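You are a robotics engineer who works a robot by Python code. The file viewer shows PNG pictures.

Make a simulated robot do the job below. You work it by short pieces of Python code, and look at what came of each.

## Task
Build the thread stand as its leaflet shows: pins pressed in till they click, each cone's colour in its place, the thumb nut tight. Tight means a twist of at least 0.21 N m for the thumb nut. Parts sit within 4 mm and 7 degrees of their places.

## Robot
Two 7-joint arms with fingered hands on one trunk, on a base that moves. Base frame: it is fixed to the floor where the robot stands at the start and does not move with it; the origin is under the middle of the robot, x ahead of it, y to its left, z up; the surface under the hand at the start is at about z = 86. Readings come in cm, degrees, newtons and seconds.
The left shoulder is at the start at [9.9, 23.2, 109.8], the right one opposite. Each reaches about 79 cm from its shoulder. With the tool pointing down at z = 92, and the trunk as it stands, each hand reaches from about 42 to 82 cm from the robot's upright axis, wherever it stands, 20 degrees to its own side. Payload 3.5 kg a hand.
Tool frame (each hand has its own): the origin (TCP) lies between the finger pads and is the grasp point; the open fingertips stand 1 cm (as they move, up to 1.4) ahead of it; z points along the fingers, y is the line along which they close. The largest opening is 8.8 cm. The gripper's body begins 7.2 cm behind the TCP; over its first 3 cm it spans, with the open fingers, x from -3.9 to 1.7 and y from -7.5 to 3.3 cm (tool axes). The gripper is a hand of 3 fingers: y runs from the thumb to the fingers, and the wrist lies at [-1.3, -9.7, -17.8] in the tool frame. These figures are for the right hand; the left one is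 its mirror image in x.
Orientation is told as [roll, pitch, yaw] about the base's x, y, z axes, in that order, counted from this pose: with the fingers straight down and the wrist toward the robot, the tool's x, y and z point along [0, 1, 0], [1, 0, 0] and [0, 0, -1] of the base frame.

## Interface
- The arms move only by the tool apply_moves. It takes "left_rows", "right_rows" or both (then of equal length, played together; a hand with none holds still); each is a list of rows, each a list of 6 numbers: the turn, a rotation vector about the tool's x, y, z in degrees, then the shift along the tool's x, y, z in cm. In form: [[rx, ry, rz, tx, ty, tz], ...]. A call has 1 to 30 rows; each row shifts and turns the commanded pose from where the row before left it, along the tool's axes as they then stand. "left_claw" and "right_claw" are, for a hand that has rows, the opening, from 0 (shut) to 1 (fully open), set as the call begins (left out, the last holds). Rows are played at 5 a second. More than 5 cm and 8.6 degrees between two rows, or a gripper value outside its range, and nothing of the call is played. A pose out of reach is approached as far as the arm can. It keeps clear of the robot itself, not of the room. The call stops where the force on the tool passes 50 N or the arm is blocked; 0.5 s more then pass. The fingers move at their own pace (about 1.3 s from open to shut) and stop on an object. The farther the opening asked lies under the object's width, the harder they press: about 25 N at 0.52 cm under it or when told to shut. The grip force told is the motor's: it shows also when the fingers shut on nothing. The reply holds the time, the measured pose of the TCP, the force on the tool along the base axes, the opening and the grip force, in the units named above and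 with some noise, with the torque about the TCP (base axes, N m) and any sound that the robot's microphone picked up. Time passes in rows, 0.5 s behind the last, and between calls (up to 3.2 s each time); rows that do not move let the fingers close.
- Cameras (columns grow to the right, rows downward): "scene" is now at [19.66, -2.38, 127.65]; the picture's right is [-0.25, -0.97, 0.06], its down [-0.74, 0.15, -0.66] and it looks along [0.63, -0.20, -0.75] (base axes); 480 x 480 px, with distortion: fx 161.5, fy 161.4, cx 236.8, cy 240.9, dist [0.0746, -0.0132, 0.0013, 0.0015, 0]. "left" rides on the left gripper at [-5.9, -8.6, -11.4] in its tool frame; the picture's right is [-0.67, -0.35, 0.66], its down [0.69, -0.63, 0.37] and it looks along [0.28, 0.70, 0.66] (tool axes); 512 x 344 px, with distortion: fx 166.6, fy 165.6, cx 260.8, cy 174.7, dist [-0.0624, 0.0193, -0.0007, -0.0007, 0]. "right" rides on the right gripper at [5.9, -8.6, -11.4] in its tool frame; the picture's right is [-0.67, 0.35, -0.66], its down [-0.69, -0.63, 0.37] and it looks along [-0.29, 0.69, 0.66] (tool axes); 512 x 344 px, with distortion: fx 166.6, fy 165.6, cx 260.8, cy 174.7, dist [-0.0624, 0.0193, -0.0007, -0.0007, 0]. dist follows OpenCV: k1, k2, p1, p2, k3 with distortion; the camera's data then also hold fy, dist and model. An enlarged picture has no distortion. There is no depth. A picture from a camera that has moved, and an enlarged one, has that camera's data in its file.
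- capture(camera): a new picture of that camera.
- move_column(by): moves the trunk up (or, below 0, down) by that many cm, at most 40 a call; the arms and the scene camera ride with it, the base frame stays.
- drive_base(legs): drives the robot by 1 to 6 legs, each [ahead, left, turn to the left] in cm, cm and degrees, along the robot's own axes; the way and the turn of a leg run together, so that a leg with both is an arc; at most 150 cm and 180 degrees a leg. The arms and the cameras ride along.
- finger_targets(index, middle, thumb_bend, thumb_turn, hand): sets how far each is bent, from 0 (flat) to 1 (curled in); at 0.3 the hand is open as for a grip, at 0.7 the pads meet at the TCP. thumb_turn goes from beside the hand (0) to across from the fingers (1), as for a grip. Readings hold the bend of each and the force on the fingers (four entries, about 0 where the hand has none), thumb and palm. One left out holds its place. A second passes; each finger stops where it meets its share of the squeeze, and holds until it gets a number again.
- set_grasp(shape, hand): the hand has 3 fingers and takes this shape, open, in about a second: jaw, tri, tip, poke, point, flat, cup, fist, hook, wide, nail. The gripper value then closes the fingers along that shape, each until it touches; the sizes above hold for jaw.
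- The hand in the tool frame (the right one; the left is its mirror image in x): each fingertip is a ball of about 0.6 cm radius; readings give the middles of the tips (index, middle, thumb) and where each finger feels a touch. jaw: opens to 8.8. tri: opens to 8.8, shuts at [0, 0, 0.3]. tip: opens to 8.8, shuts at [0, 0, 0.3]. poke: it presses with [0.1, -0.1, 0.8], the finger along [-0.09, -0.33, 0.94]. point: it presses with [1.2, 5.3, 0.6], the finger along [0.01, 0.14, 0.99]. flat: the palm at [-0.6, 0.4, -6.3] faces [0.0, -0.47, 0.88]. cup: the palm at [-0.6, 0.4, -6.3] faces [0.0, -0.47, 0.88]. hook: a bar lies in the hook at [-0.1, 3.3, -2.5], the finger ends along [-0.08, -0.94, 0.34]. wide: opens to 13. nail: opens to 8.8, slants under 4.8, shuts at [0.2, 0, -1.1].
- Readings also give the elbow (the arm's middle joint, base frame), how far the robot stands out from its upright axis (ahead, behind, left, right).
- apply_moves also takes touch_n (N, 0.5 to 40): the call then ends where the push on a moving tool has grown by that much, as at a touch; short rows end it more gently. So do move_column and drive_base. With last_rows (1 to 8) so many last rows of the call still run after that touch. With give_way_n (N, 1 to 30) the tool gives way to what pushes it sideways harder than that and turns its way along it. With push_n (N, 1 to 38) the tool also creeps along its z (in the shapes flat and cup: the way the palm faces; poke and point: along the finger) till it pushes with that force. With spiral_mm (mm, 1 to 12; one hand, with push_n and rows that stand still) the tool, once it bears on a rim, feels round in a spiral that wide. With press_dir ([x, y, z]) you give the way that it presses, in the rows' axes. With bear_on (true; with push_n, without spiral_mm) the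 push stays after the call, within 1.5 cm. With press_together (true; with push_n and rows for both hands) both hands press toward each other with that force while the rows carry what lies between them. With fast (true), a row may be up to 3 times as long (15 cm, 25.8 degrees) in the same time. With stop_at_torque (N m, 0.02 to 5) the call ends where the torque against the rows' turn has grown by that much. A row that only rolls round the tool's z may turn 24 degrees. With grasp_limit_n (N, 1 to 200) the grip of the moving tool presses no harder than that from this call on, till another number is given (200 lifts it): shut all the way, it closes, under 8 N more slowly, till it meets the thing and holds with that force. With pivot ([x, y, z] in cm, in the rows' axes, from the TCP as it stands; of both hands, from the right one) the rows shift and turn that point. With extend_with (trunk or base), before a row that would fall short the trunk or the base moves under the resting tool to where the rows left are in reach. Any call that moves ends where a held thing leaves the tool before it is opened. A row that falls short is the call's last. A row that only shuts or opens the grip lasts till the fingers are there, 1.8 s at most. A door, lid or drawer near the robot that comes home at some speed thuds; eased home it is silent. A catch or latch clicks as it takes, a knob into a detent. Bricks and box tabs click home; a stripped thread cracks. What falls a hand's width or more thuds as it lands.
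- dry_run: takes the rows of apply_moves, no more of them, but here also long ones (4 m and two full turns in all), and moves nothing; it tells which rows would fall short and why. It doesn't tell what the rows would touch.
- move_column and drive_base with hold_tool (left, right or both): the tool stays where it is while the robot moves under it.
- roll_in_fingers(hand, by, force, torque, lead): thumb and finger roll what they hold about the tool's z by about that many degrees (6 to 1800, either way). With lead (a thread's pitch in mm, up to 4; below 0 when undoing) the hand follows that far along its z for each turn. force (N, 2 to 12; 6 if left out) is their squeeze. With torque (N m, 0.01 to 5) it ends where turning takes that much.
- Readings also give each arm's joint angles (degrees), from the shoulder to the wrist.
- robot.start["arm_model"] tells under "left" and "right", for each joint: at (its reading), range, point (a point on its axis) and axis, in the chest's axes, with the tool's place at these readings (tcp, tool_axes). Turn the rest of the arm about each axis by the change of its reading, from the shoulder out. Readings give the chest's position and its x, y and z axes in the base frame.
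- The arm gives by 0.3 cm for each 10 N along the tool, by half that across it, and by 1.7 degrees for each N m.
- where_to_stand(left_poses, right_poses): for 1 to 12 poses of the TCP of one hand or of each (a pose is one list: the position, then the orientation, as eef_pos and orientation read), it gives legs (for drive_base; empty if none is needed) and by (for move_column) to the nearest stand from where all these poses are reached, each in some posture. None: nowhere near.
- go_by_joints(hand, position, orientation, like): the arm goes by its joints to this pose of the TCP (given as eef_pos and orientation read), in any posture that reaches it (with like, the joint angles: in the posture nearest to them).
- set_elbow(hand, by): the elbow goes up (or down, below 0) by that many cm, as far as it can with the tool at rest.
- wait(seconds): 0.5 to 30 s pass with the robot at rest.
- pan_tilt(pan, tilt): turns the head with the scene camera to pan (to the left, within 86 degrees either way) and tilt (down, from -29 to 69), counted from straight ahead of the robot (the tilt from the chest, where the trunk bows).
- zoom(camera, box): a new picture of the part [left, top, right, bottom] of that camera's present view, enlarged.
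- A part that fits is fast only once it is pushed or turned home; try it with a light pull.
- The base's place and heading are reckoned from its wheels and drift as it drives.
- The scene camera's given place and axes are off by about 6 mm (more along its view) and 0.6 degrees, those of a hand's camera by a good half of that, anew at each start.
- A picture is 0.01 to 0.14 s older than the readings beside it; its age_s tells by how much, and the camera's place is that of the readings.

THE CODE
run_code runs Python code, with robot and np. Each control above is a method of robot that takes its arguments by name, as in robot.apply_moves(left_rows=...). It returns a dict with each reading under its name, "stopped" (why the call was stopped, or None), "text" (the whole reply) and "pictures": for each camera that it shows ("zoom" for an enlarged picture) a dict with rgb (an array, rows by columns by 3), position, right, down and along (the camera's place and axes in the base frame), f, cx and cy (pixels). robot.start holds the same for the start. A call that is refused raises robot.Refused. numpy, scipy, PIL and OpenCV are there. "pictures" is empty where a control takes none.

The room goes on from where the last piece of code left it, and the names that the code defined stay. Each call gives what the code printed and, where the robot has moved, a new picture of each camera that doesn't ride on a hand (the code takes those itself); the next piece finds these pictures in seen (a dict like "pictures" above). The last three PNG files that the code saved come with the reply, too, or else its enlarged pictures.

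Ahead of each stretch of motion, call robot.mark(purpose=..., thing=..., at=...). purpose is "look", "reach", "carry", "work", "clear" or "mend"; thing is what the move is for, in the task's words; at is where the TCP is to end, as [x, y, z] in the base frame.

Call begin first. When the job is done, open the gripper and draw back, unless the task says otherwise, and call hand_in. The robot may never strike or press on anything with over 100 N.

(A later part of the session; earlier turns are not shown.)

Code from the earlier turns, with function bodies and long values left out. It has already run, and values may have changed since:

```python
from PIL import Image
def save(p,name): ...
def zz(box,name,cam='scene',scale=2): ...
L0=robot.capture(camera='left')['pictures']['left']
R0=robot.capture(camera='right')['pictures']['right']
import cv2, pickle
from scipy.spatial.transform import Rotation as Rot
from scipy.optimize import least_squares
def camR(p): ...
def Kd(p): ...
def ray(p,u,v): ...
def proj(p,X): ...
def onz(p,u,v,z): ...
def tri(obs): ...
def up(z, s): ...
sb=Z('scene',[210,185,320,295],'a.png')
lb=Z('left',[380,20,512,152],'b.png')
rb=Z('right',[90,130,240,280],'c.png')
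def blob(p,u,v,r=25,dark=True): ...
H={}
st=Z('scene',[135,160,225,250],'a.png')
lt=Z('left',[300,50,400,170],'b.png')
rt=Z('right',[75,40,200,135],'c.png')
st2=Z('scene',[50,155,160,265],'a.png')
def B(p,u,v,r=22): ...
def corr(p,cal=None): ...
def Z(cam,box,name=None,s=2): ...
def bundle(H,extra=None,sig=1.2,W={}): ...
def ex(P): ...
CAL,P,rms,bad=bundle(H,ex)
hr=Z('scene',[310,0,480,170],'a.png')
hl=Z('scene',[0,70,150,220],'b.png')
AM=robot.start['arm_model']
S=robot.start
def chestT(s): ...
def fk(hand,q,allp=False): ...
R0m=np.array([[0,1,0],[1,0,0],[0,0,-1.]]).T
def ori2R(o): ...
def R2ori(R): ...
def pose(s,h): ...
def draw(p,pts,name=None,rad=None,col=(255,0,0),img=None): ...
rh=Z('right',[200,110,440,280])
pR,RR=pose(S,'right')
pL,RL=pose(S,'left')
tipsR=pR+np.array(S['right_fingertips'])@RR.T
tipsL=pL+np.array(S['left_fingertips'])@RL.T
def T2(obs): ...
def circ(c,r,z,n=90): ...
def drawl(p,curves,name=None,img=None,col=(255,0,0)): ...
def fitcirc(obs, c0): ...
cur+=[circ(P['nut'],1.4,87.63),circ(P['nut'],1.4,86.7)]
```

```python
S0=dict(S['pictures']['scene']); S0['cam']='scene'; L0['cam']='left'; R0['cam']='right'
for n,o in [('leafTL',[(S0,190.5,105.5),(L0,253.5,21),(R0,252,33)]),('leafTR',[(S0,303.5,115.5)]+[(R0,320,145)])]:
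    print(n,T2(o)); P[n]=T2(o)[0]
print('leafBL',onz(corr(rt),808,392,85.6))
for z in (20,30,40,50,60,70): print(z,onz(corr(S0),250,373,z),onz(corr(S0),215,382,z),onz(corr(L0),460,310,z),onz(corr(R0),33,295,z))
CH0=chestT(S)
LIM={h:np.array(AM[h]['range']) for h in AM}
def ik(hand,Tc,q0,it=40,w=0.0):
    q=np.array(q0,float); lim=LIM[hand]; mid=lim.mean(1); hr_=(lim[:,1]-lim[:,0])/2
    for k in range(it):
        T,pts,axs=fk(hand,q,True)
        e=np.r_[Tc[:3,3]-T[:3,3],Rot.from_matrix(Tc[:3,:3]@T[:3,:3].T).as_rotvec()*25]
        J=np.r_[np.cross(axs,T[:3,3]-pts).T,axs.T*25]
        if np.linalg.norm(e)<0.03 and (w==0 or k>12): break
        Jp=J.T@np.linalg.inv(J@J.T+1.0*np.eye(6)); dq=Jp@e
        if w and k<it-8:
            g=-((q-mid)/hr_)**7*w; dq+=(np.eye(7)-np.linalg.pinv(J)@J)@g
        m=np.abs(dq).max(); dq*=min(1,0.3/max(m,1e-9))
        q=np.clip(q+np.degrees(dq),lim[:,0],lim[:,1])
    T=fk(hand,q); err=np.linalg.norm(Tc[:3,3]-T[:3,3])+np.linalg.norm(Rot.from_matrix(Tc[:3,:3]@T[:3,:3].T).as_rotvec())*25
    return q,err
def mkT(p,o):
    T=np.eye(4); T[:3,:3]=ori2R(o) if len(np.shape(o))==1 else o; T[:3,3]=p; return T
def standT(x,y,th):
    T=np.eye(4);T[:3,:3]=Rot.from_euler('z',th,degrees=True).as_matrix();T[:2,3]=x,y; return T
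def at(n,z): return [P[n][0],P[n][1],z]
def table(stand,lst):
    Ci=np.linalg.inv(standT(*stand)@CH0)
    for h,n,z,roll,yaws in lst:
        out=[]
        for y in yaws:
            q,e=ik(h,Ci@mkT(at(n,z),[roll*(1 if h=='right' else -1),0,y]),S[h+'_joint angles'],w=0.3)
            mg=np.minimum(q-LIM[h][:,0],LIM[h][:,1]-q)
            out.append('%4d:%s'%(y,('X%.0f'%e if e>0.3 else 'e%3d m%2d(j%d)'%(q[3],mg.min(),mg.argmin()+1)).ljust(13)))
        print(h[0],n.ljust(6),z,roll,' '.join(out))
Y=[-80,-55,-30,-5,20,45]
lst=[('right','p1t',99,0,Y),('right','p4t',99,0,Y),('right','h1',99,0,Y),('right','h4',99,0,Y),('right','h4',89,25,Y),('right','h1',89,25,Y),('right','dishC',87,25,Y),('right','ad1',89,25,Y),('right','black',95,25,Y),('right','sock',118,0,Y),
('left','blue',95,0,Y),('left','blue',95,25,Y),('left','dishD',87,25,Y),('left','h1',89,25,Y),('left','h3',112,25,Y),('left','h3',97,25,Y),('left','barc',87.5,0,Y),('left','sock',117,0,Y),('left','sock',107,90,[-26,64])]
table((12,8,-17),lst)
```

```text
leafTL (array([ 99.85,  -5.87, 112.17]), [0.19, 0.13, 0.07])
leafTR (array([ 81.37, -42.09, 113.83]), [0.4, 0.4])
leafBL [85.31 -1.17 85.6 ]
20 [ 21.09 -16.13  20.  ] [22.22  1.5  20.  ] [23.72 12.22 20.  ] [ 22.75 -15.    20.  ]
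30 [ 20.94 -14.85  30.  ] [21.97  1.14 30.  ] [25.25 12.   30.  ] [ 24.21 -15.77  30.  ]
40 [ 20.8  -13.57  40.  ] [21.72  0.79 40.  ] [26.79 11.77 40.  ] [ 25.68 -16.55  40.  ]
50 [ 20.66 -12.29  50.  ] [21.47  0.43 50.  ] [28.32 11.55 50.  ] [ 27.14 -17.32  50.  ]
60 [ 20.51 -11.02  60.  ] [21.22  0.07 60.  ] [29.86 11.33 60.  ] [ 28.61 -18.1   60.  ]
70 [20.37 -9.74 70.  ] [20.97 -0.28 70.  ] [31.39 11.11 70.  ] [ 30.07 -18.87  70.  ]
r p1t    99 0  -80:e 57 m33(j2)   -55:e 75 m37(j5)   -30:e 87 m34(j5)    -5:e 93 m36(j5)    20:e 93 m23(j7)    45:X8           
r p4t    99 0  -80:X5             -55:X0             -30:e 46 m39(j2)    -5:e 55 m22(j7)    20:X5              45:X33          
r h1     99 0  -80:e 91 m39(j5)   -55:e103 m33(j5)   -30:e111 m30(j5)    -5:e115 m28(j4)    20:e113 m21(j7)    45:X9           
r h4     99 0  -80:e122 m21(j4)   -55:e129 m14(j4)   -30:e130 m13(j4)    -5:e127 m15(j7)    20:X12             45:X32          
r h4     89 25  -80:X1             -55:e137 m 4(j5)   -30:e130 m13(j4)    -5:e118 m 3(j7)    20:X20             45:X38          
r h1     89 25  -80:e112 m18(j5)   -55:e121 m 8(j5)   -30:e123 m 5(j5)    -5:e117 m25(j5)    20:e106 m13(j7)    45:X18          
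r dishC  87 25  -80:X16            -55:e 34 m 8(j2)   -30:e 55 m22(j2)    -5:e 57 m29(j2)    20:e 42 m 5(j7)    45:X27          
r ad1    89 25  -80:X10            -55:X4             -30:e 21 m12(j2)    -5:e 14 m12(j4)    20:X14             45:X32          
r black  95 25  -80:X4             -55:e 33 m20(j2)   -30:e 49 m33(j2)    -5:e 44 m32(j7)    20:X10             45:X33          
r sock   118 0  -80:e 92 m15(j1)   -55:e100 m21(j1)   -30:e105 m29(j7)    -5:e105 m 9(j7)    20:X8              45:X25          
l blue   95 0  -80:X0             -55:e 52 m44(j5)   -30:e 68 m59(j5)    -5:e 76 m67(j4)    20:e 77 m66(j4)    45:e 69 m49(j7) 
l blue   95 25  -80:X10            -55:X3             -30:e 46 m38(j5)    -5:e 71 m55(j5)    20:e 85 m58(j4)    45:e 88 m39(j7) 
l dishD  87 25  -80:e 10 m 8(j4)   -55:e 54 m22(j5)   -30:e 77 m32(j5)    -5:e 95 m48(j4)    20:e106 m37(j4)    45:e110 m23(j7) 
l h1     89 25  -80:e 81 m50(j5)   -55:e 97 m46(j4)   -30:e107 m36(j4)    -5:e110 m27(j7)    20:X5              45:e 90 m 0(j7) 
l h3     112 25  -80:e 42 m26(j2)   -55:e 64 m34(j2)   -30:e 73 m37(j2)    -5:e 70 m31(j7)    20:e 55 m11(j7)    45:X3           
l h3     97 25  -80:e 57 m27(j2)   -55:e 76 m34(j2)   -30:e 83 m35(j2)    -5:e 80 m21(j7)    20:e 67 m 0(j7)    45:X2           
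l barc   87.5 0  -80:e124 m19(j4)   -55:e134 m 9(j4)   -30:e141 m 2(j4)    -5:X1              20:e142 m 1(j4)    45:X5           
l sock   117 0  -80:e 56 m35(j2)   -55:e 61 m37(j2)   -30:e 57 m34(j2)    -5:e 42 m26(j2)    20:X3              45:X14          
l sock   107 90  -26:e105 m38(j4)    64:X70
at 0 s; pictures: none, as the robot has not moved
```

```python
def seg(a,b,r1,r2,n=5): return [np.r_[np.array(a)*(1-t)+np.array(b)*t,r1*(1-t)+r2*t] for t in np.linspace(0,1,n)]
def handS(hand,g):
    s=g/8.8; L=lambda a,b:np.array(a)*(1-s)+np.array(b)*s
    it=L([.5,.6,.3],[.5,4.9,.2]); mt=L([-.9,.6,.3],[-.9,5,.3]); tt=L([0,-.7,.3],[0,-5,.1])
    iD=L([.55,1.7,-.6],[.6,5.1,-1.1]); iP=L([.7,3.0,-2.6],[.7,4.6,-3.1]); iM=np.array([1.0,3.1,-6.6])
    mD=L([-1,1.7,-.6],[-1,5.3,-1.1]); mP=L([-1.2,3.2,-2.6],[-1.2,5.,-3.1]); mM=np.array([-1.4,3.1,-6.8])
    tI=L([0,-1.9,-1.2],[0,-4.4,-1.6]); tM=L([.1,-2.6,-4.1],[.1,-3.4,-4.4]); tB=np.array([.4,-2,-8.2])
    sp=seg(it,iD,.62,.72,3)+seg(iD,iP,.72,.8,4)+seg(iP,iM,.8,.95)+seg(mt,mD,.62,.72,3)+seg(mD,mP,.72,.8,4)+seg(mP,mM,.8,.95)
    sp+=seg(tt,tI,.7,.9,4)+seg(tI,tM,.9,1.1,4)+seg(tM,tB,1.3,1.5)
    for x0,x1 in ((.8,.3),(-.6,-1.2),(-1.6,-2.6)): sp+=seg([x0,2.3,-7.2],[x1,-4.5,-10.6],1.1,1.4,7)
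    sp+=seg([-1.3,-6.8,-13.5],[-1.3,-11.5,-20],3.5,4.0,5)
    sp+=seg([6.2,-9.3,-12.1],[1.5,-9,-15],2.3,2.0,4)
    sp=np.array(sp)
    if hand=='left': sp[:,0]*=-1
    return sp
def sd_cone(X,c,z0,z1,r0,r1):
    rho=np.linalg.norm(X[:,:2]-np.array(c)[:2],axis=1); z=X[:,2]; zc=np.clip(z,z0,z1); r=r0+(r1-r0)*(zc-z0)/(z1-z0)
    dr=rho-r; dz=np.maximum(z0-z,z-z1)
    return np.where((dr<0)&(dz<0),np.maximum(dr,dz),np.hypot(np.maximum(dr,0),np.maximum(dz,0)))
def sd_box(X,c,R,h):
    d=np.abs((X-c)@R)-h; return np.linalg.norm(np.maximum(d,0),axis=1)+np.minimum(d.max(1),0)
def Rz(a): return Rot.from_euler('z',a,degrees=True).as_matrix()
def yawof(a,b): d=np.array(b)-np.array(a); return np.degrees(np.arctan2(d[1],d[0]))
STATE=dict(pins=[],dish=[],ad=[],cone=[],gone=set())
def scene(stt=None):
    stt=stt or STATE; O={}; zt=P['ad2'][2]-3.17; zb=P['h2'][2]
    yt=yawof(P['p1t'],P['p4t']); yb=yawof(P['h4'],P['h1'])-90; Rt=Rz(yt)
    C=lambda *a:(lambda X:sd_cone(X,*a)); Bx=lambda *a:(lambda X:sd_box(X,*a))
    for n in ('dishA','dishB','dishC','dishD'): O[n]=C(P[n],zt,zt+1,3.37,3.37)
    for n in ('ad1','ad2','ad3','ad4'): O[n]=C(P[n],zt,zt+3.2,1.7,1.2)
    for n in ('black','red','green','white','blue','orange'):
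        O[n]=(lambda c:(lambda X:np.minimum(sd_cone(X,c,zt,zt+10.4,2.85,1.9),sd_cone(X,c,zt,zt+11.6,.95,.95))))(P[n])
    for i in '1234': O['p'+i]=C(P['p'+i+'t'],zt,zt+15.1,.4,.4)
    O['nut']=C(P['nut'],zt,zt+1.4,1.4,1.4)
    c=(P['p1t']+P['p4t'])/2; O['block']=Bx(np.r_[c[:2],zt+1],Rt,np.array([8.1,1.82,1]))
    c=(P['mshF']+P['mendB'])/2; O['mast']=Bx(np.r_[c[:2]-Rt[:2,1]*1.15,zt+.65],Rt,np.array([.65,15.9,.65]))
    O['bar']=Bx(np.r_[P['barc'][:2],zt+1],Rt,np.array([1.1,13.6,.6]))
    c=P['trayBR']; O['rimR']=Bx(np.r_[c[:2]-Rt[:2,0]*15+Rt[:2,1]*.25,zt],Rt,np.array([15,.25,.4]))
    O['socket']=Bx(np.r_[P['sock'][:2],zb+1.5],Rz(yb),np.array([1.25,1.25,1.55]))
    a=P['leafTR']-P['leafTL']; a[2]=0; a/=np.linalg.norm(a); b=P['leafTL']-P['leafBL']; b-=a*(a@b); hb=np.linalg.norm(b); b/=hb
    O['leaf']=Bx(P['leafBL']+b*hb/2+a*21,np.array([a,b,np.cross(a,b)]).T,np.array([21.5,hb/2+.5,.3]))
    for n in stt['pins']: O['pin@'+n]=C(P[n],zb,zb+13.8,.4,.4)
    for n in stt['dish']: O['dish@'+n]=C(P[n],zb,zb+1,3.37,3.37)
    for n in stt['ad']: O['ad@'+n]=C(P[n],zb,zb+3.4,1.7,1.2)
    for n in stt['cone']: O['cone@'+n]=(lambda c:(lambda X:np.minimum(sd_cone(X,c,zb,zb+10.7,2.85,1.9),sd_cone(X,c,zb,zb+11.9,.95,.95))))(P[n])
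    for n in stt['gone']: O.pop(n,None)
    O.update(stt.get('extra',{}))
    return O
def clear(hand,p,R,g,O,skip=()):
    sp=handS(hand,g); X=np.array(p)+sp[:,:3]@R.T; best=(99,'',0)
    for n,f in O.items():
        if n in skip: continue
        d=f(X)-sp[:,3]; k=d.argmin()
        if d[k]<best[0]: best=(round(float(d[k]),1),n,int(k))
    return best
P['leafBL']=onz(corr(rt),808,392,85.6)
HS=['h1','h2','h3','h4']; PG={'p1','p2','p3','p4'}
def scan(hand,n,z,roll,g,stt,skip,Ys=range(-105,61,15)):
    O=scene(stt); sg=1 if hand=='right' else -1
    print(hand[0],n.ljust(6),' '.join('%4d:%4.1f%s'%(y,*(lambda c:(c[0],c[1][-5:].ljust(5)))(clear(hand,at(n,z),ori2R([roll*sg,0,y]),g,O,skip))) for y in Ys))
E=dict(pins=[],dish=[],ad=[],cone=[],gone=set())
for h in ('right','left'):
    scan(h,'p1t',98.9,0,2.3,E,['p1'])
    scan(h,'p4t',98.9,0,2.3,E,['p4'])
    scan(h,'p3t',98.9,0,2.3,dict(E,gone={'p1','p2'}),['p3'])
    scan(h,'p3t',98.9,0,2.3,dict(E,gone={'p4'}),['p3'])
    for d in 'ABCD': scan(h,'dish'+d,87.5,22,7.8,dict(E,gone=PG),['dish'+d])
    for n in HS: scan(h,n,89,22,7.6,dict(E,pins=HS,dish=HS,gone=PG),['dish@'+n,'pin@'+n])
    for d in '1234': scan(h,'ad'+d,88.7,22,4.2,dict(E,gone=PG|{'dishA','dishB','dishC','dishD'}),['ad'+d])
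    for n in HS: scan(h,n,90.3,22,3.8,dict(E,pins=HS,dish=HS,ad=HS,gone=PG),['ad@'+n,'pin@'+n])
O=scene(dict(E,pins=HS))
for roll in (15,20,25,30): print(roll,[clear('right',at('h1',89),ori2R([roll,0,-60]),g,{'a':O['pin@h1']}) for g in (6.7,2.7)])
```

```text
r p1t    -105: 2.9p2     -90: 2.4p2     -75: 1.7p2     -60: 0.9p2     -45: 0.0p2     -30:-0.5p2     -15:-0.1p2       0:-0.6p2      15:-0.1p2      30: 0.8p2      45: 1.6p2      60: 2.2p2   
r p4t    -105: 2.4red    -90: 2.3red    -75: 2.1p3     -60: 1.4p3     -45: 0.8p3     -30: 0.2p3     -15: 0.0p3       0: 0.3p3      15: 0.9p3      30: 1.6p3      45: 2.3p3      60: 2.5red  
r p3t    -105: 2.1red    -90: 2.3red    -75: 1.7p4     -60: 0.9p4     -45: 0.0p4     -30:-0.5p4     -15:-0.1p4       0:-0.6p4      15:-0.1p4      30: 0.8p4      45: 1.6p4      60: 2.0red  
r p3t    -105: 2.1red    -90: 2.3red    -75: 2.1p2     -60: 1.4p2     -45: 0.7p2     -30: 0.2p2     -15: 0.0p2       0: 0.3p2      15: 0.9p2      30: 1.6p2      45: 1.9red     60: 2.0red  
r dishA  -105:-0.4rimR   -90:-0.4rimR   -75:-0.4rimR   -60:-0.0rimR   -45: 0.7rimR   -30: 1.5rimR   -15: 2.1block    0: 1.9block   15: 1.2rimR    30: 0.4rimR    45: 0.0rimR    60:-0.1mast 
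r dishB  -105:-1.4block  -90:-1.4block  -75:-1.3block  -60:-0.9block  -45:-0.4nut    -30:-0.3nut    -15: 0.1red      0:-0.1red     15: 0.0red     30:-0.3block   45:-0.8block   60:-1.2block
r dishC  -105:-0.9ad2    -90:-1.0ad2    -75:-0.3ad2    -60: 0.8ad2    -45: 1.0ad1    -30: 0.6ad1    -15: 0.2ad1      0:-0.0ad3     15: 0.5ad3     30: 0.9ad2     45: 0.1ad2     60:-0.5ad2  
r dishD  -105: 0.7range  -90: 0.5range  -75: 0.7range  -60: 1.0range  -45: 0.6white  -30: 0.4white  -15: 0.2range    0:-1.1range   15:-1.7range   30:-1.8range   45:-0.7range   60:-1.4white
r h1     -105:-0.8sh@h2  -90:-0.7sh@h2  -75: 0.0sh@h2  -60: 1.0sh@h2  -45: 1.1in@h2  -30: 0.9in@h2  -15: 0.1in@h2    0:-1.1in@h2   15:-1.8in@h2   30:-1.6in@h2   45:-0.3sh@h2   60:-0.4sh@h2
r h2     -105:-1.6ocket  -90:-1.2ocket  -75:-0.3ocket  -60: 0.9ocket  -45: 1.8ocket  -30: 2.6ocket  -15: 2.1ocket    0:-0.2in@h3   15:-2.5in@h3   30:-2.2in@h3   45:-1.1ocket   60:-1.3ocket
r h3     -105:-1.2ocket  -90:-0.7sh@h4  -75: 0.0sh@h4  -60: 1.1sh@h4  -45: 1.1in@h4  -30: 0.9in@h4  -15: 0.1in@h4    0:-1.1in@h4   15:-1.8in@h4   30:-1.6in@h4   45:-0.9ocket   60:-1.3ocket
r h4     -105:-0.4sh@h3  -90:-0.1sh@h3  -75: 0.9sh@h3  -60: 2.0sh@h3  -45: 3.1sh@h3  -30: 4.2sh@h3  -15: 3.3sh@h3    0: 2.2sh@h3   15: 1.1sh@h3   30: 0.1sh@h3   45:-0.2sh@h3   60:-0.8sh@h3
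r ad1    -105:-0.7black  -90:-1.0black  -75:-1.7black  -60:-1.8black  -45:-2.0black  -30:-1.9black  -15:-1.9black    0:-2.0black   15:-2.1black   30:-1.6black   45:-0.9black   60:-0.9black
r ad2    -105: 3.2ad3    -90: 2.7ad3    -75: 2.3ad3    -60: 2.2ad3    -45: 2.4ad3    -30: 2.3black  -15: 1.7black    0: 1.2black   15: 1.2black   30: 1.0black   45: 0.9red     60:-0.2red  
r ad3    -105: 0.7mast   -90: 0.7mast   -75: 0.3mast   -60: 0.3mast   -45: 0.3mast   -30: 0.3mast   -15: 0.3mast     0: 0.3mast    15: 0.3mast    30: 0.3mast    45: 0.4mast    60: 0.8mast 
r ad4    -105: 0.8mast   -90: 0.5ad3    -75: 0.4mast   -60: 0.3mast   -45: 0.3mast   -30: 0.3mast   -15: 0.3mast     0:-0.1range   15:-0.5range   30:-1.2range   45:-1.3range   60:-1.5range
r h1     -105: 0.5sh@h1  -90: 0.5sh@h1  -75: 0.5sh@h1  -60: 0.5sh@h1  -45: 0.5sh@h1  -30: 0.5sh@h1  -15: 0.1in@h2    0:-1.1in@h2   15:-1.5in@h2   30:-1.4in@h2   45: 0.1in@h2   60: 0.5sh@h1
r h2     -105:-0.3ocket  -90:-0.3ocket  -75:-0.1ocket  -60: 0.5ocket  -45: 0.5sh@h2  -30: 0.5sh@h2  -15: 0.5sh@h2    0:-0.0in@h3   15:-2.1in@h3   30:-1.9in@h3   45: 0.3in@h3   60: 0.3ocket
r h3     -105: 0.3in@h2  -90: 0.5sh@h3  -75: 0.5sh@h3  -60: 0.5sh@h3  -45: 0.5sh@h3  -30: 0.5sh@h3  -15: 0.1in@h4    0:-1.1in@h4   15:-1.5in@h4   30:-1.4in@h4   45: 0.1in@h4   60: 0.0ocket
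r h4     -105: 0.5sh@h4  -90: 0.5sh@h4  -75: 0.5sh@h4  -60: 0.5sh@h4  -45: 0.5sh@h4  -30: 0.5sh@h4  -15: 0.5sh@h4    0: 0.5sh@h4   15: 0.5sh@h4   30: 0.5sh@h4   45: 0.5sh@h4   60: 0.5sh@h4
l p1t    -105: 2.5p2     -90: 2.0p2     -75: 1.3p2     -60: 0.5p2     -45:-0.4p2     -30:-0.5p2     -15:-0.3p2       0:-0.4p2      15: 0.3p2      30: 1.2p2      45: 2.0p2      60: 2.5p2   
l p4t    -105: 2.4red    -90: 2.3red    -75: 2.0p3     -60: 1.4p3     -45: 0.7p3     -30: 0.2p3     -15: 0.1p3       0: 0.4p3      15: 1.0p3      30: 1.7p3      45: 2.3p3      60: 2.2red  
l p3t    -105: 2.1red    -90: 2.0p4     -75: 1.3p4     -60: 0.5p4     -45:-0.4p4     -30:-0.5p4     -15:-0.3p4       0:-0.4p4      15: 0.3p4      30: 1.2p4      45: 1.8red     60: 2.0red  
l p3t    -105: 2.1red    -90: 2.3red    -75: 2.0p2     -60: 1.3p2     -45: 0.7p2     -30: 0.2p2     -15: 0.0p2       0: 0.4p2      15: 1.0p2      30: 1.7p2      45: 1.8red     60: 2.0red  
l dishA  -105:-0.4rimR   -90:-0.4rimR   -75: 0.1rimR   -60: 0.5rimR   -45: 1.2rimR   -30: 1.9block  -15: 2.3block    0: 1.3mast    15: 0.3mast    30:-0.2mast    45: 0.0rimR    60: 0.0rimR 
l dishB  -105:-1.4block  -90:-1.1block  -75:-0.8block  -60:-0.1block  -45:-0.4nut    -30:-0.3nut    -15: 0.4red      0: 0.9red     15: 0.8block   30:-0.2ad2     45:-0.8block   60:-1.2block
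l dishC  -105:-1.0green  -90:-0.0range  -75:-1.0range  -60:-1.7range  -45:-2.1range  -30:-1.7range  -15:-0.8range    0:-0.3range   15:-0.3range   30:-0.4range   45:-0.7range   60:-0.8range
l dishD  -105:-0.0blue   -90: 0.4blue   -75: 0.4blue   -60: 0.3blue   -45:-0.1blue   -30:-0.1blue   -15: 0.3blue     0: 0.6blue    15: 1.2blue    30: 2.2blue    45: 1.2range   60: 0.9range
l h1     -105:-0.5sh@h2  -90:-0.2sh@h2  -75: 0.5sh@h2  -60: 1.6sh@h2  -45: 2.7sh@h2  -30: 3.8sh@h2  -15: 3.7sh@h2    0: 2.6sh@h2   15: 1.5sh@h2   30: 0.4sh@h2   45:-0.4sh@h2   60:-0.4sh@h2
l h2     -105:-1.3ocket  -90:-0.8in@h1  -75:-2.0in@h1  -60:-1.3in@h1  -45:-0.4in@h1  -30: 0.5in@h1  -15: 1.1in@h1    0: 1.1in@h1   15: 0.6sh@h1   30:-0.2sh@h1   45:-0.8sh@h1   60:-1.3ocket
l h3     -105:-1.2ocket  -90:-1.0in@h2  -75:-2.9in@h2  -60:-1.5in@h2  -45: 0.9in@h2  -30: 2.4ocket  -15: 2.2ocket    0: 1.4ocket   15: 0.4ocket   30:-0.6ocket   45:-1.6ocket   60:-1.3ocket
l h4     -105:-0.4sh@h3  -90:-0.8in@h3  -75:-2.0in@h3  -60:-1.3in@h3  -45:-0.4in@h3  -30: 0.5in@h3  -15: 1.1in@h3    0: 1.1in@h3   15: 0.6sh@h3   30:-0.2sh@h3   45:-0.8sh@h3   60:-0.8sh@h3
l ad1    -105:-1.0black  -90:-0.8black  -75:-1.2green  -60:-1.7green  -45:-1.7green  -30:-1.7green  -15:-1.5green    0:-1.6green   15:-1.6green   30:-1.5green   45:-1.2green   60:-0.6green
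l ad2    -105: 1.0black  -90: 1.1black  -75: 1.0black  -60: 1.1range  -45: 1.2black  -30: 1.8black  -15: 2.3black    0: 2.7black   15: 2.9nut     30: 2.9nut     45: 3.2nut     60: 3.0ad3  
l ad3    -105:-0.3range  -90:-0.4range  -75: 0.3mast   -60: 0.3mast   -45: 0.3mast   -30: 0.3mast   -15: 0.3mast     0: 0.3mast    15: 0.3mast    30: 0.3mast    45: 0.4ad4     60: 0.6ad4  
l ad4    -105:-1.7range  -90:-1.7range  -75:-1.6range  -60:-1.4range  -45:-1.5range  -30:-1.4range  -15:-1.4range    0:-0.8range   15:-0.4range   30: 0.1range   45: 0.5mast    60: 1.0mast 
l h1     -105: 0.5sh@h1  -90: 0.5sh@h1  -75: 0.5sh@h1  -60: 0.5sh@h1  -45: 0.5sh@h1  -30: 0.5sh@h1  -15: 0.5sh@h1    0: 0.5sh@h1   15: 0.5sh@h1   30: 0.5sh@h1   45: 0.5sh@h1   60: 0.5sh@h1
l h2     -105: 0.2ocket  -90:-0.7in@h1  -75:-1.7in@h1  -60:-1.3in@h1  -45:-0.4in@h1  -30: 0.5in@h1  -15: 0.5sh@h2    0: 0.5sh@h2   15: 0.5sh@h2   30: 0.5sh@h2   45: 0.5ocket   60: 0.3in@h3
l h3     -105: 0.3ocket  -90:-0.7in@h2  -75:-2.4in@h2  -60:-1.3in@h2  -45: 0.5sh@h3  -30: 0.5sh@h3  -15: 0.5sh@h3    0: 0.5sh@h3   15: 0.1ocket   30:-0.3ocket   45:-0.4ocket   60:-0.2ocket
l h4     -105: 0.5sh@h4  -90:-0.7in@h3  -75:-1.7in@h3  -60:-1.3in@h3  -45:-0.4in@h3  -30: 0.5in@h3  -15: 0.5sh@h4    0: 0.5sh@h4   15: 0.5sh@h4   30: 0.5sh@h4   45: 0.5sh@h4   60: 0.5sh@h4
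15 [(-0.1, 'a', 39), (-0.1, 'a', 39)]
20 [(0.7, 'a', 39), (0.7, 'a', 39)]
25 [(1.3, 'a', 38), (0.9, 'a', 24)]
30 [(1.9, 'a', 38), (0.9, 'a', 24)]
at 0 s; pictures: none, as the robot has not moved
```

```python
P['mg']=(P['mshF']+P['mshB'])/2*0.68+(P['mendF']+P['mendB'])/2*0.32
need=[('right','p4t',99,0,-52),('right','p1t',102,0,-52),('right','h4',99,0,-35),('right','h1',99,0,-45),
('right','dishA',87.5,20,-25),('right','h4',89,20,-35),('right','h4',104,20,-35),('right','dishC',87.5,20,-48),('right','h3',89,20,-42),
('left','dishB',87.5,20,-5),('left','h2',89,20,-12),('left','h2',104,20,-12),('left','dishD',87.5,20,28),('left','h1',89,20,-15),
('right','ad4',89,20,-35),('left','ad1',89,0,-20),('right','black',95,0,-30),('left','blue',95,0,0),('left','h3',112,0,-35),('left','h3',96,0,-35),('right','h4',112,0,-30),
('left','mg',87,0,-17.5),('left','sock',107,90,-26),('right','barc',87.7,0,-17.5),('right','sock',117,0,-26),('right','nut',87.3,0,-25)]
import time
def evalstand(stand,verbose=False):
    Ci=np.linalg.inv(standT(*stand)@CH0); ms=[]
    for h,n,z,roll,y in need:
        q,e=ik(h,Ci@mkT(at(n,z),[roll*(1 if h=='right' else -1),0,y]),S[h+'_joint angles'],w=0.3,it=30)
        mg=np.minimum(q-LIM[h][:,0],LIM[h][:,1]-q); mg[3]=min(mg[3],q[3]-20)
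        m=mg.min() if e<0.3 else -e; ms.append((round(m),h[0]+n+str(z),int(mg.argmin()+1)))
        if verbose: print(h,n,z,roll,y,q.round(),round(e,1))
    return sorted(ms)[:4]
t=time.time()
for stn in [(x,y,th) for x in (10,14) for y in (0,4,8) for th in (-20,-10,0)]:
    print(stn,evalstand(stn))
print(time.time()-t)
```

```text
(10, 0, -20) [(-30, 'rbarc87.7', 4), (-20, 'rdishC87.5', 4), (-17, 'rad489', 2), (-10, 'rblack95', 4)]
(10, 0, -10) [(-17, 'rad489', 4), (-10, 'rbarc87.7', 2), (-7, 'rdishC87.5', 4), (-6, 'rblack95', 4)]
(10, 0, 0) [(-7, 'rh389', 4), (-7, 'rh489', 4), (-2, 'rh499', 4), (-1, 'rblack95', 4)]
(10, 4, -20) [(-24, 'rad489', 4), (-13, 'rbarc87.7', 2), (-13, 'rdishC87.5', 4), (-9, 'rblack95', 4)]
(10, 4, -10) [(-9, 'rdishC87.5', 4), (-9, 'rp4t99', 4), (-4, 'rblack95', 4), (3, 'rh389', 5)]
(10, 4, 0) [(-4, 'rh389', 4), (-1, 'rh489', 4), (1, 'rh499', 4), (4, 'rh4104', 4)]
(10, 8, -20) [(-7, 'rblack95', 4), (-4, 'rdishC87.5', 4), (-3, 'rp4t99', 4), (-2, 'rad489', 2)]
(10, 8, -10) [(-2, 'rblack95', 4), (7, 'rdishA87.5', 5), (7, 'rh389', 4), (10, 'lh3112', 4)]
(10, 8, 0) [(-6, 'lh3112', 4), (-3, 'lh396', 2), (0, 'rh389', 4), (3, 'rdishA87.5', 5)]
(14, 0, -20) [(-26, 'rad489', 4), (-12, 'rbarc87.7', 2), (-8, 'rdishC87.5', 2), (-7, 'rblack95', 4)]
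(14, 0, -10) [(-8, 'rh489', 4), (-7, 'rh389', 4), (-2, 'rblack95', 4), (-2, 'rh4104', 4)]
(14, 0, 0) [(-17, 'rh389', 4), (-17, 'rh489', 4), (-9, 'rh499', 4), (-7, 'rh4104', 4)]
(14, 4, -20) [(-13, 'rdishC87.5', 4), (-5, 'rad489', 2), (-5, 'rbarc87.7', 2), (-4, 'rblack95', 4)]
(14, 4, -10) [(-5, 'rh389', 4), (-3, 'rh489', 4), (0, 'rh499', 4), (3, 'rblack95', 4)]
(14, 4, 0) [(-14, 'rh389', 4), (-8, 'rh489', 4), (-6, 'rh499', 4), (-1, 'rh4104', 4)]
(14, 8, -20) [(-2, 'rblack95', 4), (6, 'lmg87', 4), (6, 'rh389', 5), (7, 'rbarc87.7', 2)]
(14, 8, -10) [(-1, 'rh389', 4), (4, 'rh489', 4), (4, 'rh499', 4), (5, 'rdishA87.5', 5)]
(14, 8, 0) [(-9, 'lh3112', 4), (-9, 'rh389', 4), (-1, 'rh499', 4), (0, 'rdishA87.5', 5)]
7.685195446014404
at 0 s; pictures: none, as the robot has not moved
```

```python
need=[n if n[1]!='black' else ('right','black',95,20,-25) for n in need]
for stn in [(x,y,th) for x in (10,12,14) for y in (8,10,12) for th in (-18,-15,-12)]:
    print(stn,evalstand(stn))
evalstand((12,10,-15),True)
```

```text
(10, 8, -18) [(-3, 'rblack95', 4), (-2, 'rp4t99', 4), (-1, 'rdishC87.5', 4), (5, 'rad489', 2)]
(10, 8, -15) [(-1, 'rp4t99', 4), (2, 'rdishC87.5', 4), (8, 'rh389', 5), (10, 'rbarc87.7', 2)]
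(10, 8, -12) [(2, 'rp4t99', 4), (8, 'rdishA87.5', 5), (8, 'rh389', 5), (11, 'rh489', 4)]
(10, 10, -18) [(-2, 'rp4t99', 4), (-1, 'rdishC87.5', 4), (9, 'rblack95', 4), (10, 'rdishA87.5', 5)]
(10, 10, -15) [(-1, 'rp4t99', 4), (8, 'rdishA87.5', 5), (10, 'lh3112', 4), (10, 'rh389', 5)]
(10, 10, -12) [(-9, 'lh3112', 4), (7, 'rdishA87.5', 5), (10, 'rh389', 4), (10, 'rp4t99', 4)]
(10, 12, -18) [(-3, 'lh3112', 4), (-1, 'rp4t99', 4), (9, 'rdishA87.5', 5), (13, 'rdishC87.5', 2)]
(10, 12, -15) [(-7, 'rp4t99', 4), (-1, 'lh3112', 4), (7, 'rdishA87.5', 5), (12, 'lh396', 2)]
(10, 12, -12) [(-3, 'lh3112', 4), (6, 'lh396', 2), (6, 'rdishA87.5', 5), (12, 'rh389', 4)]
(12, 8, -18) [(0, 'rp4t99', 4), (6, 'rdishC87.5', 2), (7, 'rh389', 5), (8, 'rbarc87.7', 2)]
(12, 8, -15) [(7, 'rh389', 5), (8, 'rdishA87.5', 5), (10, 'rh489', 4), (11, 'rh499', 4)]
(12, 8, -12) [(4, 'rh389', 4), (7, 'rdishA87.5', 5), (8, 'rh489', 4), (9, 'rh499', 4)]
(12, 10, -18) [(-1, 'rp4t99', 4), (8, 'rdishA87.5', 5), (10, 'rh389', 5), (13, 'lmg87', 4)]
(12, 10, -15) [(7, 'rdishA87.5', 5), (9, 'rh389', 4), (13, 'rh489', 4), (14, 'rh499', 4)]
(12, 10, -12) [(5, 'lh3112', 4), (5, 'rdishA87.5', 5), (6, 'rh389', 4), (11, 'rh489', 4)]
(12, 12, -18) [(7, 'rdishA87.5', 5), (8, 'rp4t99', 4), (9, 'lh3112', 4), (12, 'rh389', 5)]
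(12, 12, -15) [(0, 'lh3112', 4), (5, 'rdishA87.5', 5), (11, 'rh389', 4), (13, 'lh396', 2)]
(12, 12, -12) [(-2, 'lh3112', 4), (4, 'rdishA87.5', 5), (7, 'lh396', 2), (8, 'rh389', 4)]
(14, 8, -18) [(5, 'rh389', 4), (8, 'lmg87', 4), (8, 'rdishA87.5', 5), (8, 'rh489', 4)]
(14, 8, -15) [(3, 'rh389', 4), (6, 'rh489', 4), (7, 'rdishA87.5', 5), (8, 'rh499', 4)]
(14, 8, -12) [(0, 'rh389', 4), (5, 'rh489', 4), (6, 'rdishA87.5', 5), (6, 'rh499', 4)]
(14, 10, -18) [(6, 'rdishA87.5', 5), (7, 'rh389', 4), (9, 'lmg87', 4), (11, 'rh489', 4)]
(14, 10, -15) [(5, 'rdishA87.5', 5), (5, 'rh389', 4), (9, 'rh489', 4), (10, 'rh499', 4)]
(14, 10, -12) [(2, 'rh389', 4), (4, 'rdishA87.5', 5), (8, 'rh489', 4), (8, 'rh499', 4)]
(14, 12, -18) [(5, 'rdishA87.5', 5), (9, 'rh389', 4), (11, 'lmg87', 4), (14, 'rh489', 4)]
(14, 12, -15) [(1, 'lh3112', 4), (4, 'rdishA87.5', 5), (7, 'rh389', 4), (13, 'lh396', 2)]
(14, 12, -12) [(-1, 'lh3112', 4), (2, 'rdishA87.5', 5), (5, 'rh389', 4), (8, 'lh396', 2)]
right p4t 99 0 -52 [ 121.   12. -100.   36. -125.  100. -125.] 0.0
right p1t 102 0 -52 [ 132.   28.  -98.   81. -127.  111. -103.] 0.0
right h4 99 0 -35 [  99.  103.  -76.  130. -134.   88. -130.] 0.0
right h1 99 0 -45 [ 126.   51.  -97.  111. -134.  106.  -98.] 0.0
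right dishA 87.5 20 -25 [ 114.   40. -101.  123. -157.   83.  -64.] 0.0
right h4 89 20 -35 [  77.  108.  -81.  131. -139.   45.  -97.] 0.0
right h4 104 20 -35 [  95.  114.  -69.  127. -110.   66. -127.] 0.0
right dishC 87.5 20 -48 [ 115.   -4.  -98.   48. -135.   84.  -79.] 0.0
right h3 89 20 -42 [  80.   93.  -77.  135. -155.   71.  -86.] 0.0
left dishB 87.5 20 -5 [ 78.  51. -63. 109.  68. -85. 120.] 0.0
left h2 89 20 -12 [ 95.  16. -72.  91.  71. -95. 136.] 0.0
left h2 104 20 -12 [116.  22. -70.  88.  94. -97. 133.] 0.0
left dishD 87.5 20 28 [ 67.  83. -61. 106.  70. -72. 123.] 0.0
left h1 89 20 -15 [ 89.  29. -69. 102.  70. -92. 128.] 0.0
right ad4 89 20 -35 [ 119.   -4.  -95.   59. -135.   82.  -79.] 0.0
left ad1 89 0 -20 [ 80.  52. -56.  86.  78. -81.  70.] 0.0
right black 95 20 -25 [ 112.   16.  -86.   53. -127.   67. -111.] 0.0
left blue 95 0 0 [ 81.  67. -54.  75.  86. -83.  67.] 0.0
left h3 112 0 -35 [ 134.   -6.  -58.   36.  102. -103.   84.] 0.0
left h3 96 0 -35 [116.  -5. -70.  57.  87. -93.  96.] 0.0
right h4 112 0 -30 [ 120.  101.  -76.  118. -124.  104. -154.] 0.0
left mg 87 0 -17.5 [ 73.  71. -63. 128.  75. -90. 103.] 0.0
left sock 107 90 -26 [ 69.  13. -42.  99.  40. -38. 121.] 0.0
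right barc 87.7 0 -17.5 [ 125.   -7.  -95.   68. -132.   92.  -99.] 0.0
right sock 117 0 -26 [ 137.   80.  -86.  109. -122.  109. -147.] 0.0
right nut 87.3 0 -25 [ 119.   18. -100.   88. -136.   89.  -93.] 0.0
at 0 s; pictures: none, as the robot has not moved
```

```python
robot.mark(purpose='reach',thing='pins',at=[50,-31,118.8])
r=robot.drive_base(legs=[[11.2,10.8,-15.3]]); print(r['text'])
r=robot.pan_tilt(pan=-5,tilt=36); print(r['text'])
LAST=r
```

```text
clock: 1.8
left_eef_pos: [63.16, 11.27, 113.34]
left_orientation: [-0.1, 0.2, -15.2]
left_force: [0.1, 1.3, 0.0]
left_moment: [-0.02, 0.02, 0.01]
left_finger_gap: 8.77
left_finger_force: 0.0
left_shape: jaw
left_bend: [0.3, 0.3, 0.3, 0.97]
left_finger forces: [0.0, 0.0, 0.0, 0.0, 0.1, 0.0]
left_fingertips: [[-0.49, 4.9, 0.18], [0.88, 4.96, 0.31], [0.01, -4.97, 0.12]]
left_joint angles: [116.2, 72.7, -59.5, 115.8, 127.0, -117.2, 109.2]
left_elbow: [52.42, 42.42, 121.97]
right_eef_pos: [50.75, -32.02, 118.91]
right_orientation: [0.0, 0.3, -15.2]
right_force: [0.4, 0.1, 1.1]
right_moment: [-0.04, 0.01, 0.02]
right_finger_gap: 8.76
right_finger_force: 0.1
right_shape: jaw
right_bend: [0.3, 0.3, 0.3, 0.97]
right_finger forces: [0.1, 0.0, 0.0, 0.0, 0.0, 0.1]
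right_fingertips: [[0.44, 4.95, 0.27], [-0.86, 5.0, 0.27], [-0.01, -5.0, 0.14]]
right_joint angles: [122.2, 93.3, -65.1, 107.4, -119.5, 112.3, -172.5]
right_elbow: [19.48, -43.32, 122.12]
trunk travel left (down, up): [-16.4, 29.0]
robot x, y, heading: [12.56, 9.42, -15.3]
stands out: [54.7, 25.0, 49.2, 55.4]
chest position: [16.39, 7.91, 108.29]
chest axes: [[0.9395, -0.2582, -0.2252], [0.2649, 0.9643, -0.0003], [0.2172, -0.0594, 0.9743]]
head pan, tilt: [-14.7, 36.3]
clock: 3.0
left_eef_pos: [62.99, 11.24, 113.5]
left_orientation: [0.0, 0.0, -15.2]
left_force: [0.0, -0.5, 1.1]
left_moment: [0.0, 0.02, -0.04]
left_finger_gap: 8.77
left_finger_force: 0.1
left_shape: jaw
left_bend: [0.3, 0.3, 0.3, 0.97]
left_finger forces: [0.0, 0.0, 0.0, 0.1, 0.0, 0.0]
left_fingertips: [[-0.49, 4.9, 0.18], [0.88, 4.96, 0.31], [0.01, -4.97, 0.12]]
left_joint angles: [116.2, 72.7, -59.5, 115.9, 127.0, -117.2, 109.3]
left_elbow: [51.98, 42.24, 122.19]
right_eef_pos: [50.64, -32.22, 118.91]
right_orientation: [0.1, 0.1, -15.4]
right_force: [-0.6, -0.4, 0.3]
right_moment: [0.0, 0.01, 0.0]
right_finger_gap: 8.76
right_finger_force: 0.1
right_shape: jaw
right_bend: [0.3, 0.3, 0.3, 0.97]
right_finger forces: [0.0, 0.0, 0.0, 0.0, 0.1, 0.0]
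right_fingertips: [[0.44, 4.95, 0.27], [-0.86, 5.0, 0.27], [-0.01, -5.0, 0.14]]
right_joint angles: [122.2, 93.4, -65.1, 107.4, -119.4, 112.3, -172.4]
right_elbow: [18.78, -43.05, 122.5]
trunk travel left (down, up): [-16.4, 29.0]
robot x, y, heading: [12.54, 9.41, -15.3]
stands out: [54.5, 25.0, 49.1, 55.5]
chest position: [16.28, 8.04, 108.23]
chest axes: [[0.9399, -0.2581, -0.2237], [0.2649, 0.9643, 0.0004], [0.2156, -0.0597, 0.9746]]
head pan, tilt: [-4.9, 36.0]
at 3 s; pictures: scene
```

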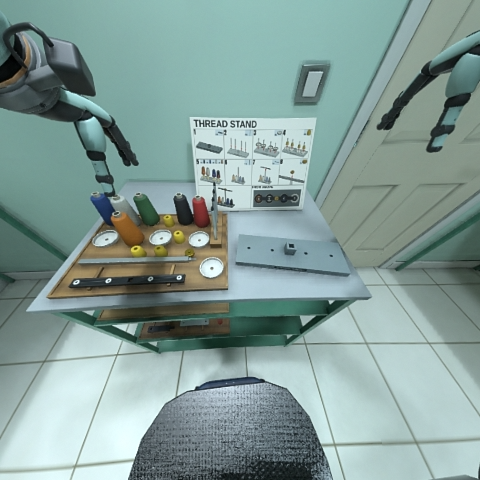

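```python
def capt(cam):
    p=dict(robot.capture(camera=cam)['pictures'][cam]); p['cam']=cam; return p
def Zat(cam,pts,name=None,pad=12,s=2,base=None,minw=0):
    b=base or capt(cam); u=np.atleast_2d(proj(corr(b),pts)); lo=u.min(0)-pad; hi=u.max(0)+pad
    Hh,Ww=b['rgb'].shape[:2]; c=(lo+hi)/2; w=np.maximum(hi-lo,[minw,minw*Hh/Ww]); lo=np.clip(c-w/2,0,[Ww-20,Hh-20]); hi=np.clip(c+w/2,lo+20,[Ww,Hh])
    return Z(cam,[*lo,*hi],name,s)
def show(p,names,fn):
    im=p['rgb'].copy(); q=corr(p)
    for n in names:
        u=proj(q,P[n])
        if 0<u[0]<im.shape[1] and 0<u[1]<im.shape[0]: cv2.drawMarker(im,(int(round(u[0])),int(round(u[1]))),(255,0,0),0,7,1)
    Image.fromarray(im).save(fn)
sb1=Zat('scene',[P[n] for n in ('cFL','cBL','cFR','cBR')],pad=4); show(sb1,H,'a.png')
st1=Zat('scene',[P[n] for n in ('dishA','ad3','green','p4t','trayBR')],pad=8); show(st1,H,'b.png')
rb1=Zat('right',[P[n] for n in ('cFL','cBL','cFR','cBR')],pad=4); show(rb1,H,'c.png')
su1=Zat('scene',[P[n] for n in ('e1','e4','blue','mendF')],pad=8)
l1=capt('left'); r1=capt('right')
```

```text
at 3 s; pictures: a.png, b.png, c.png
```

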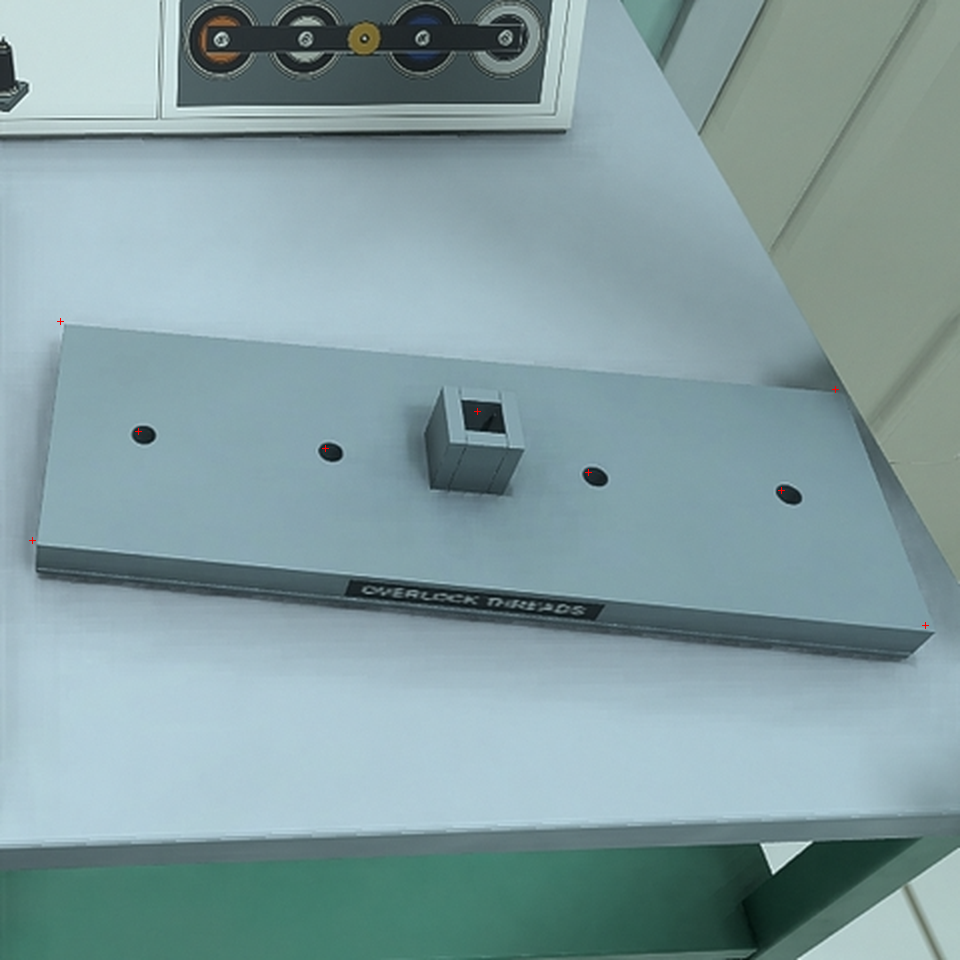

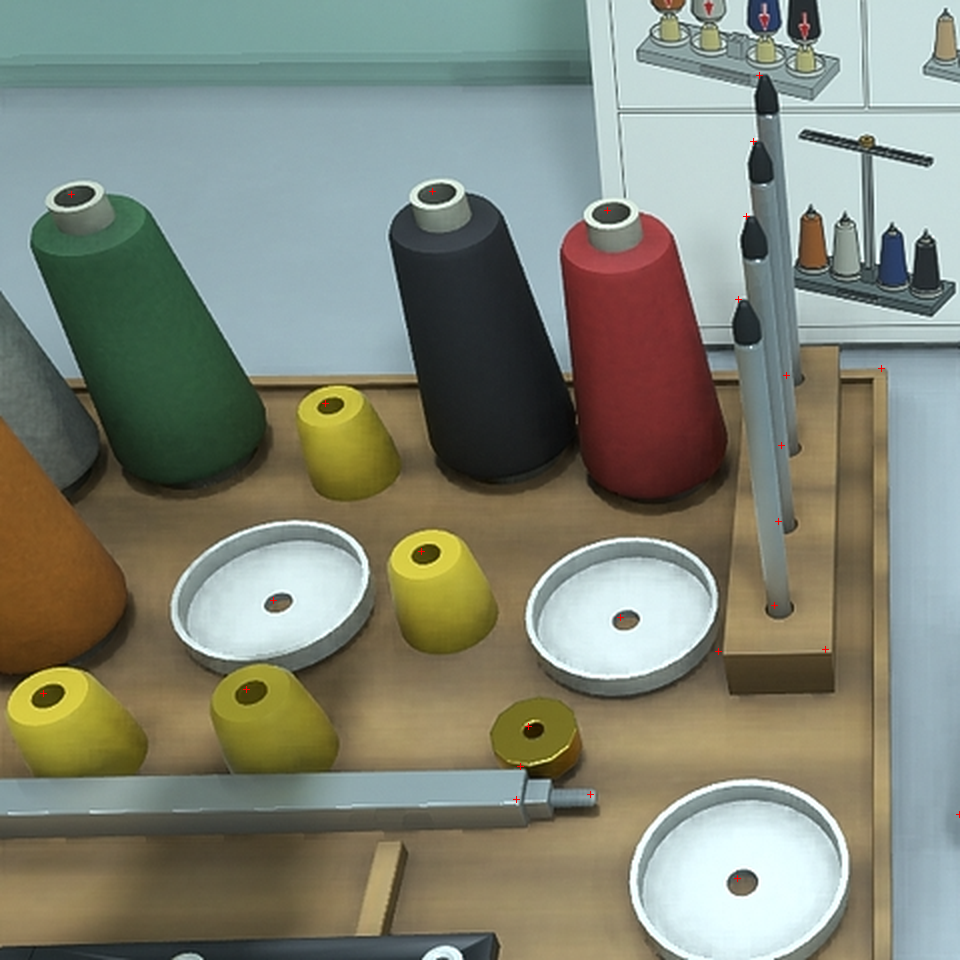

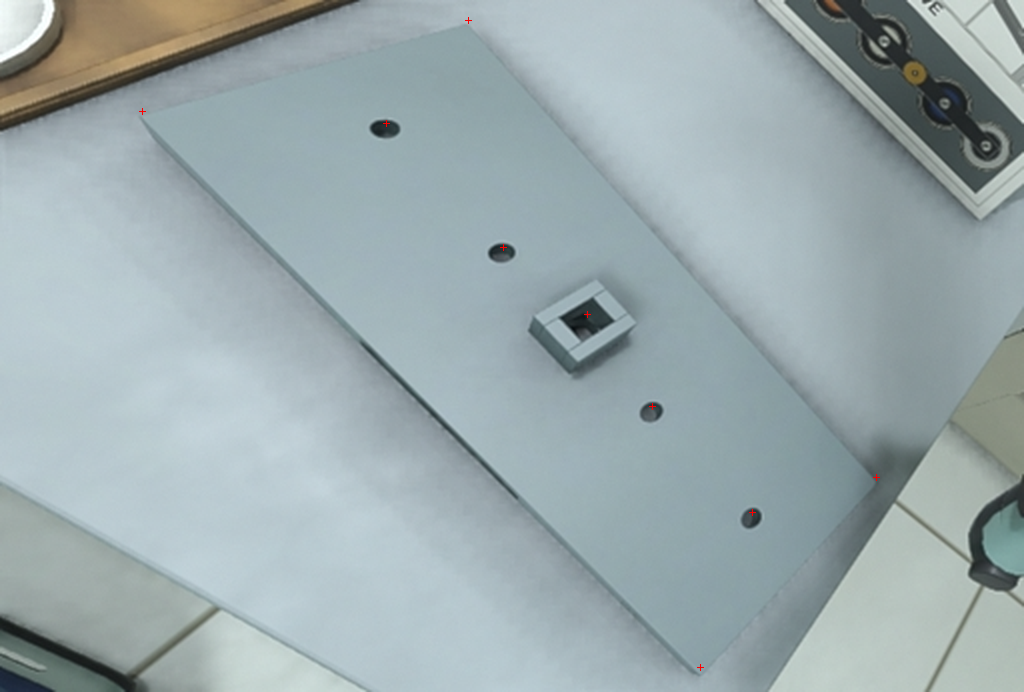

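```python
show(su1,H,'a.png')
lt1=Zat('left',[P[n] for n in ('black','ad1','ad3','dishB','nut','green')],pad=10,base=l1); show(lt1,H,'b.png')
lu1=Zat('left',[P[n] for n in ('e1','e3','blue','white','green','mendF')],pad=10,base=l1); show(lu1,H,'c.png')
```

```text
at 3 s; pictures: a.png, b.png, c.png
```

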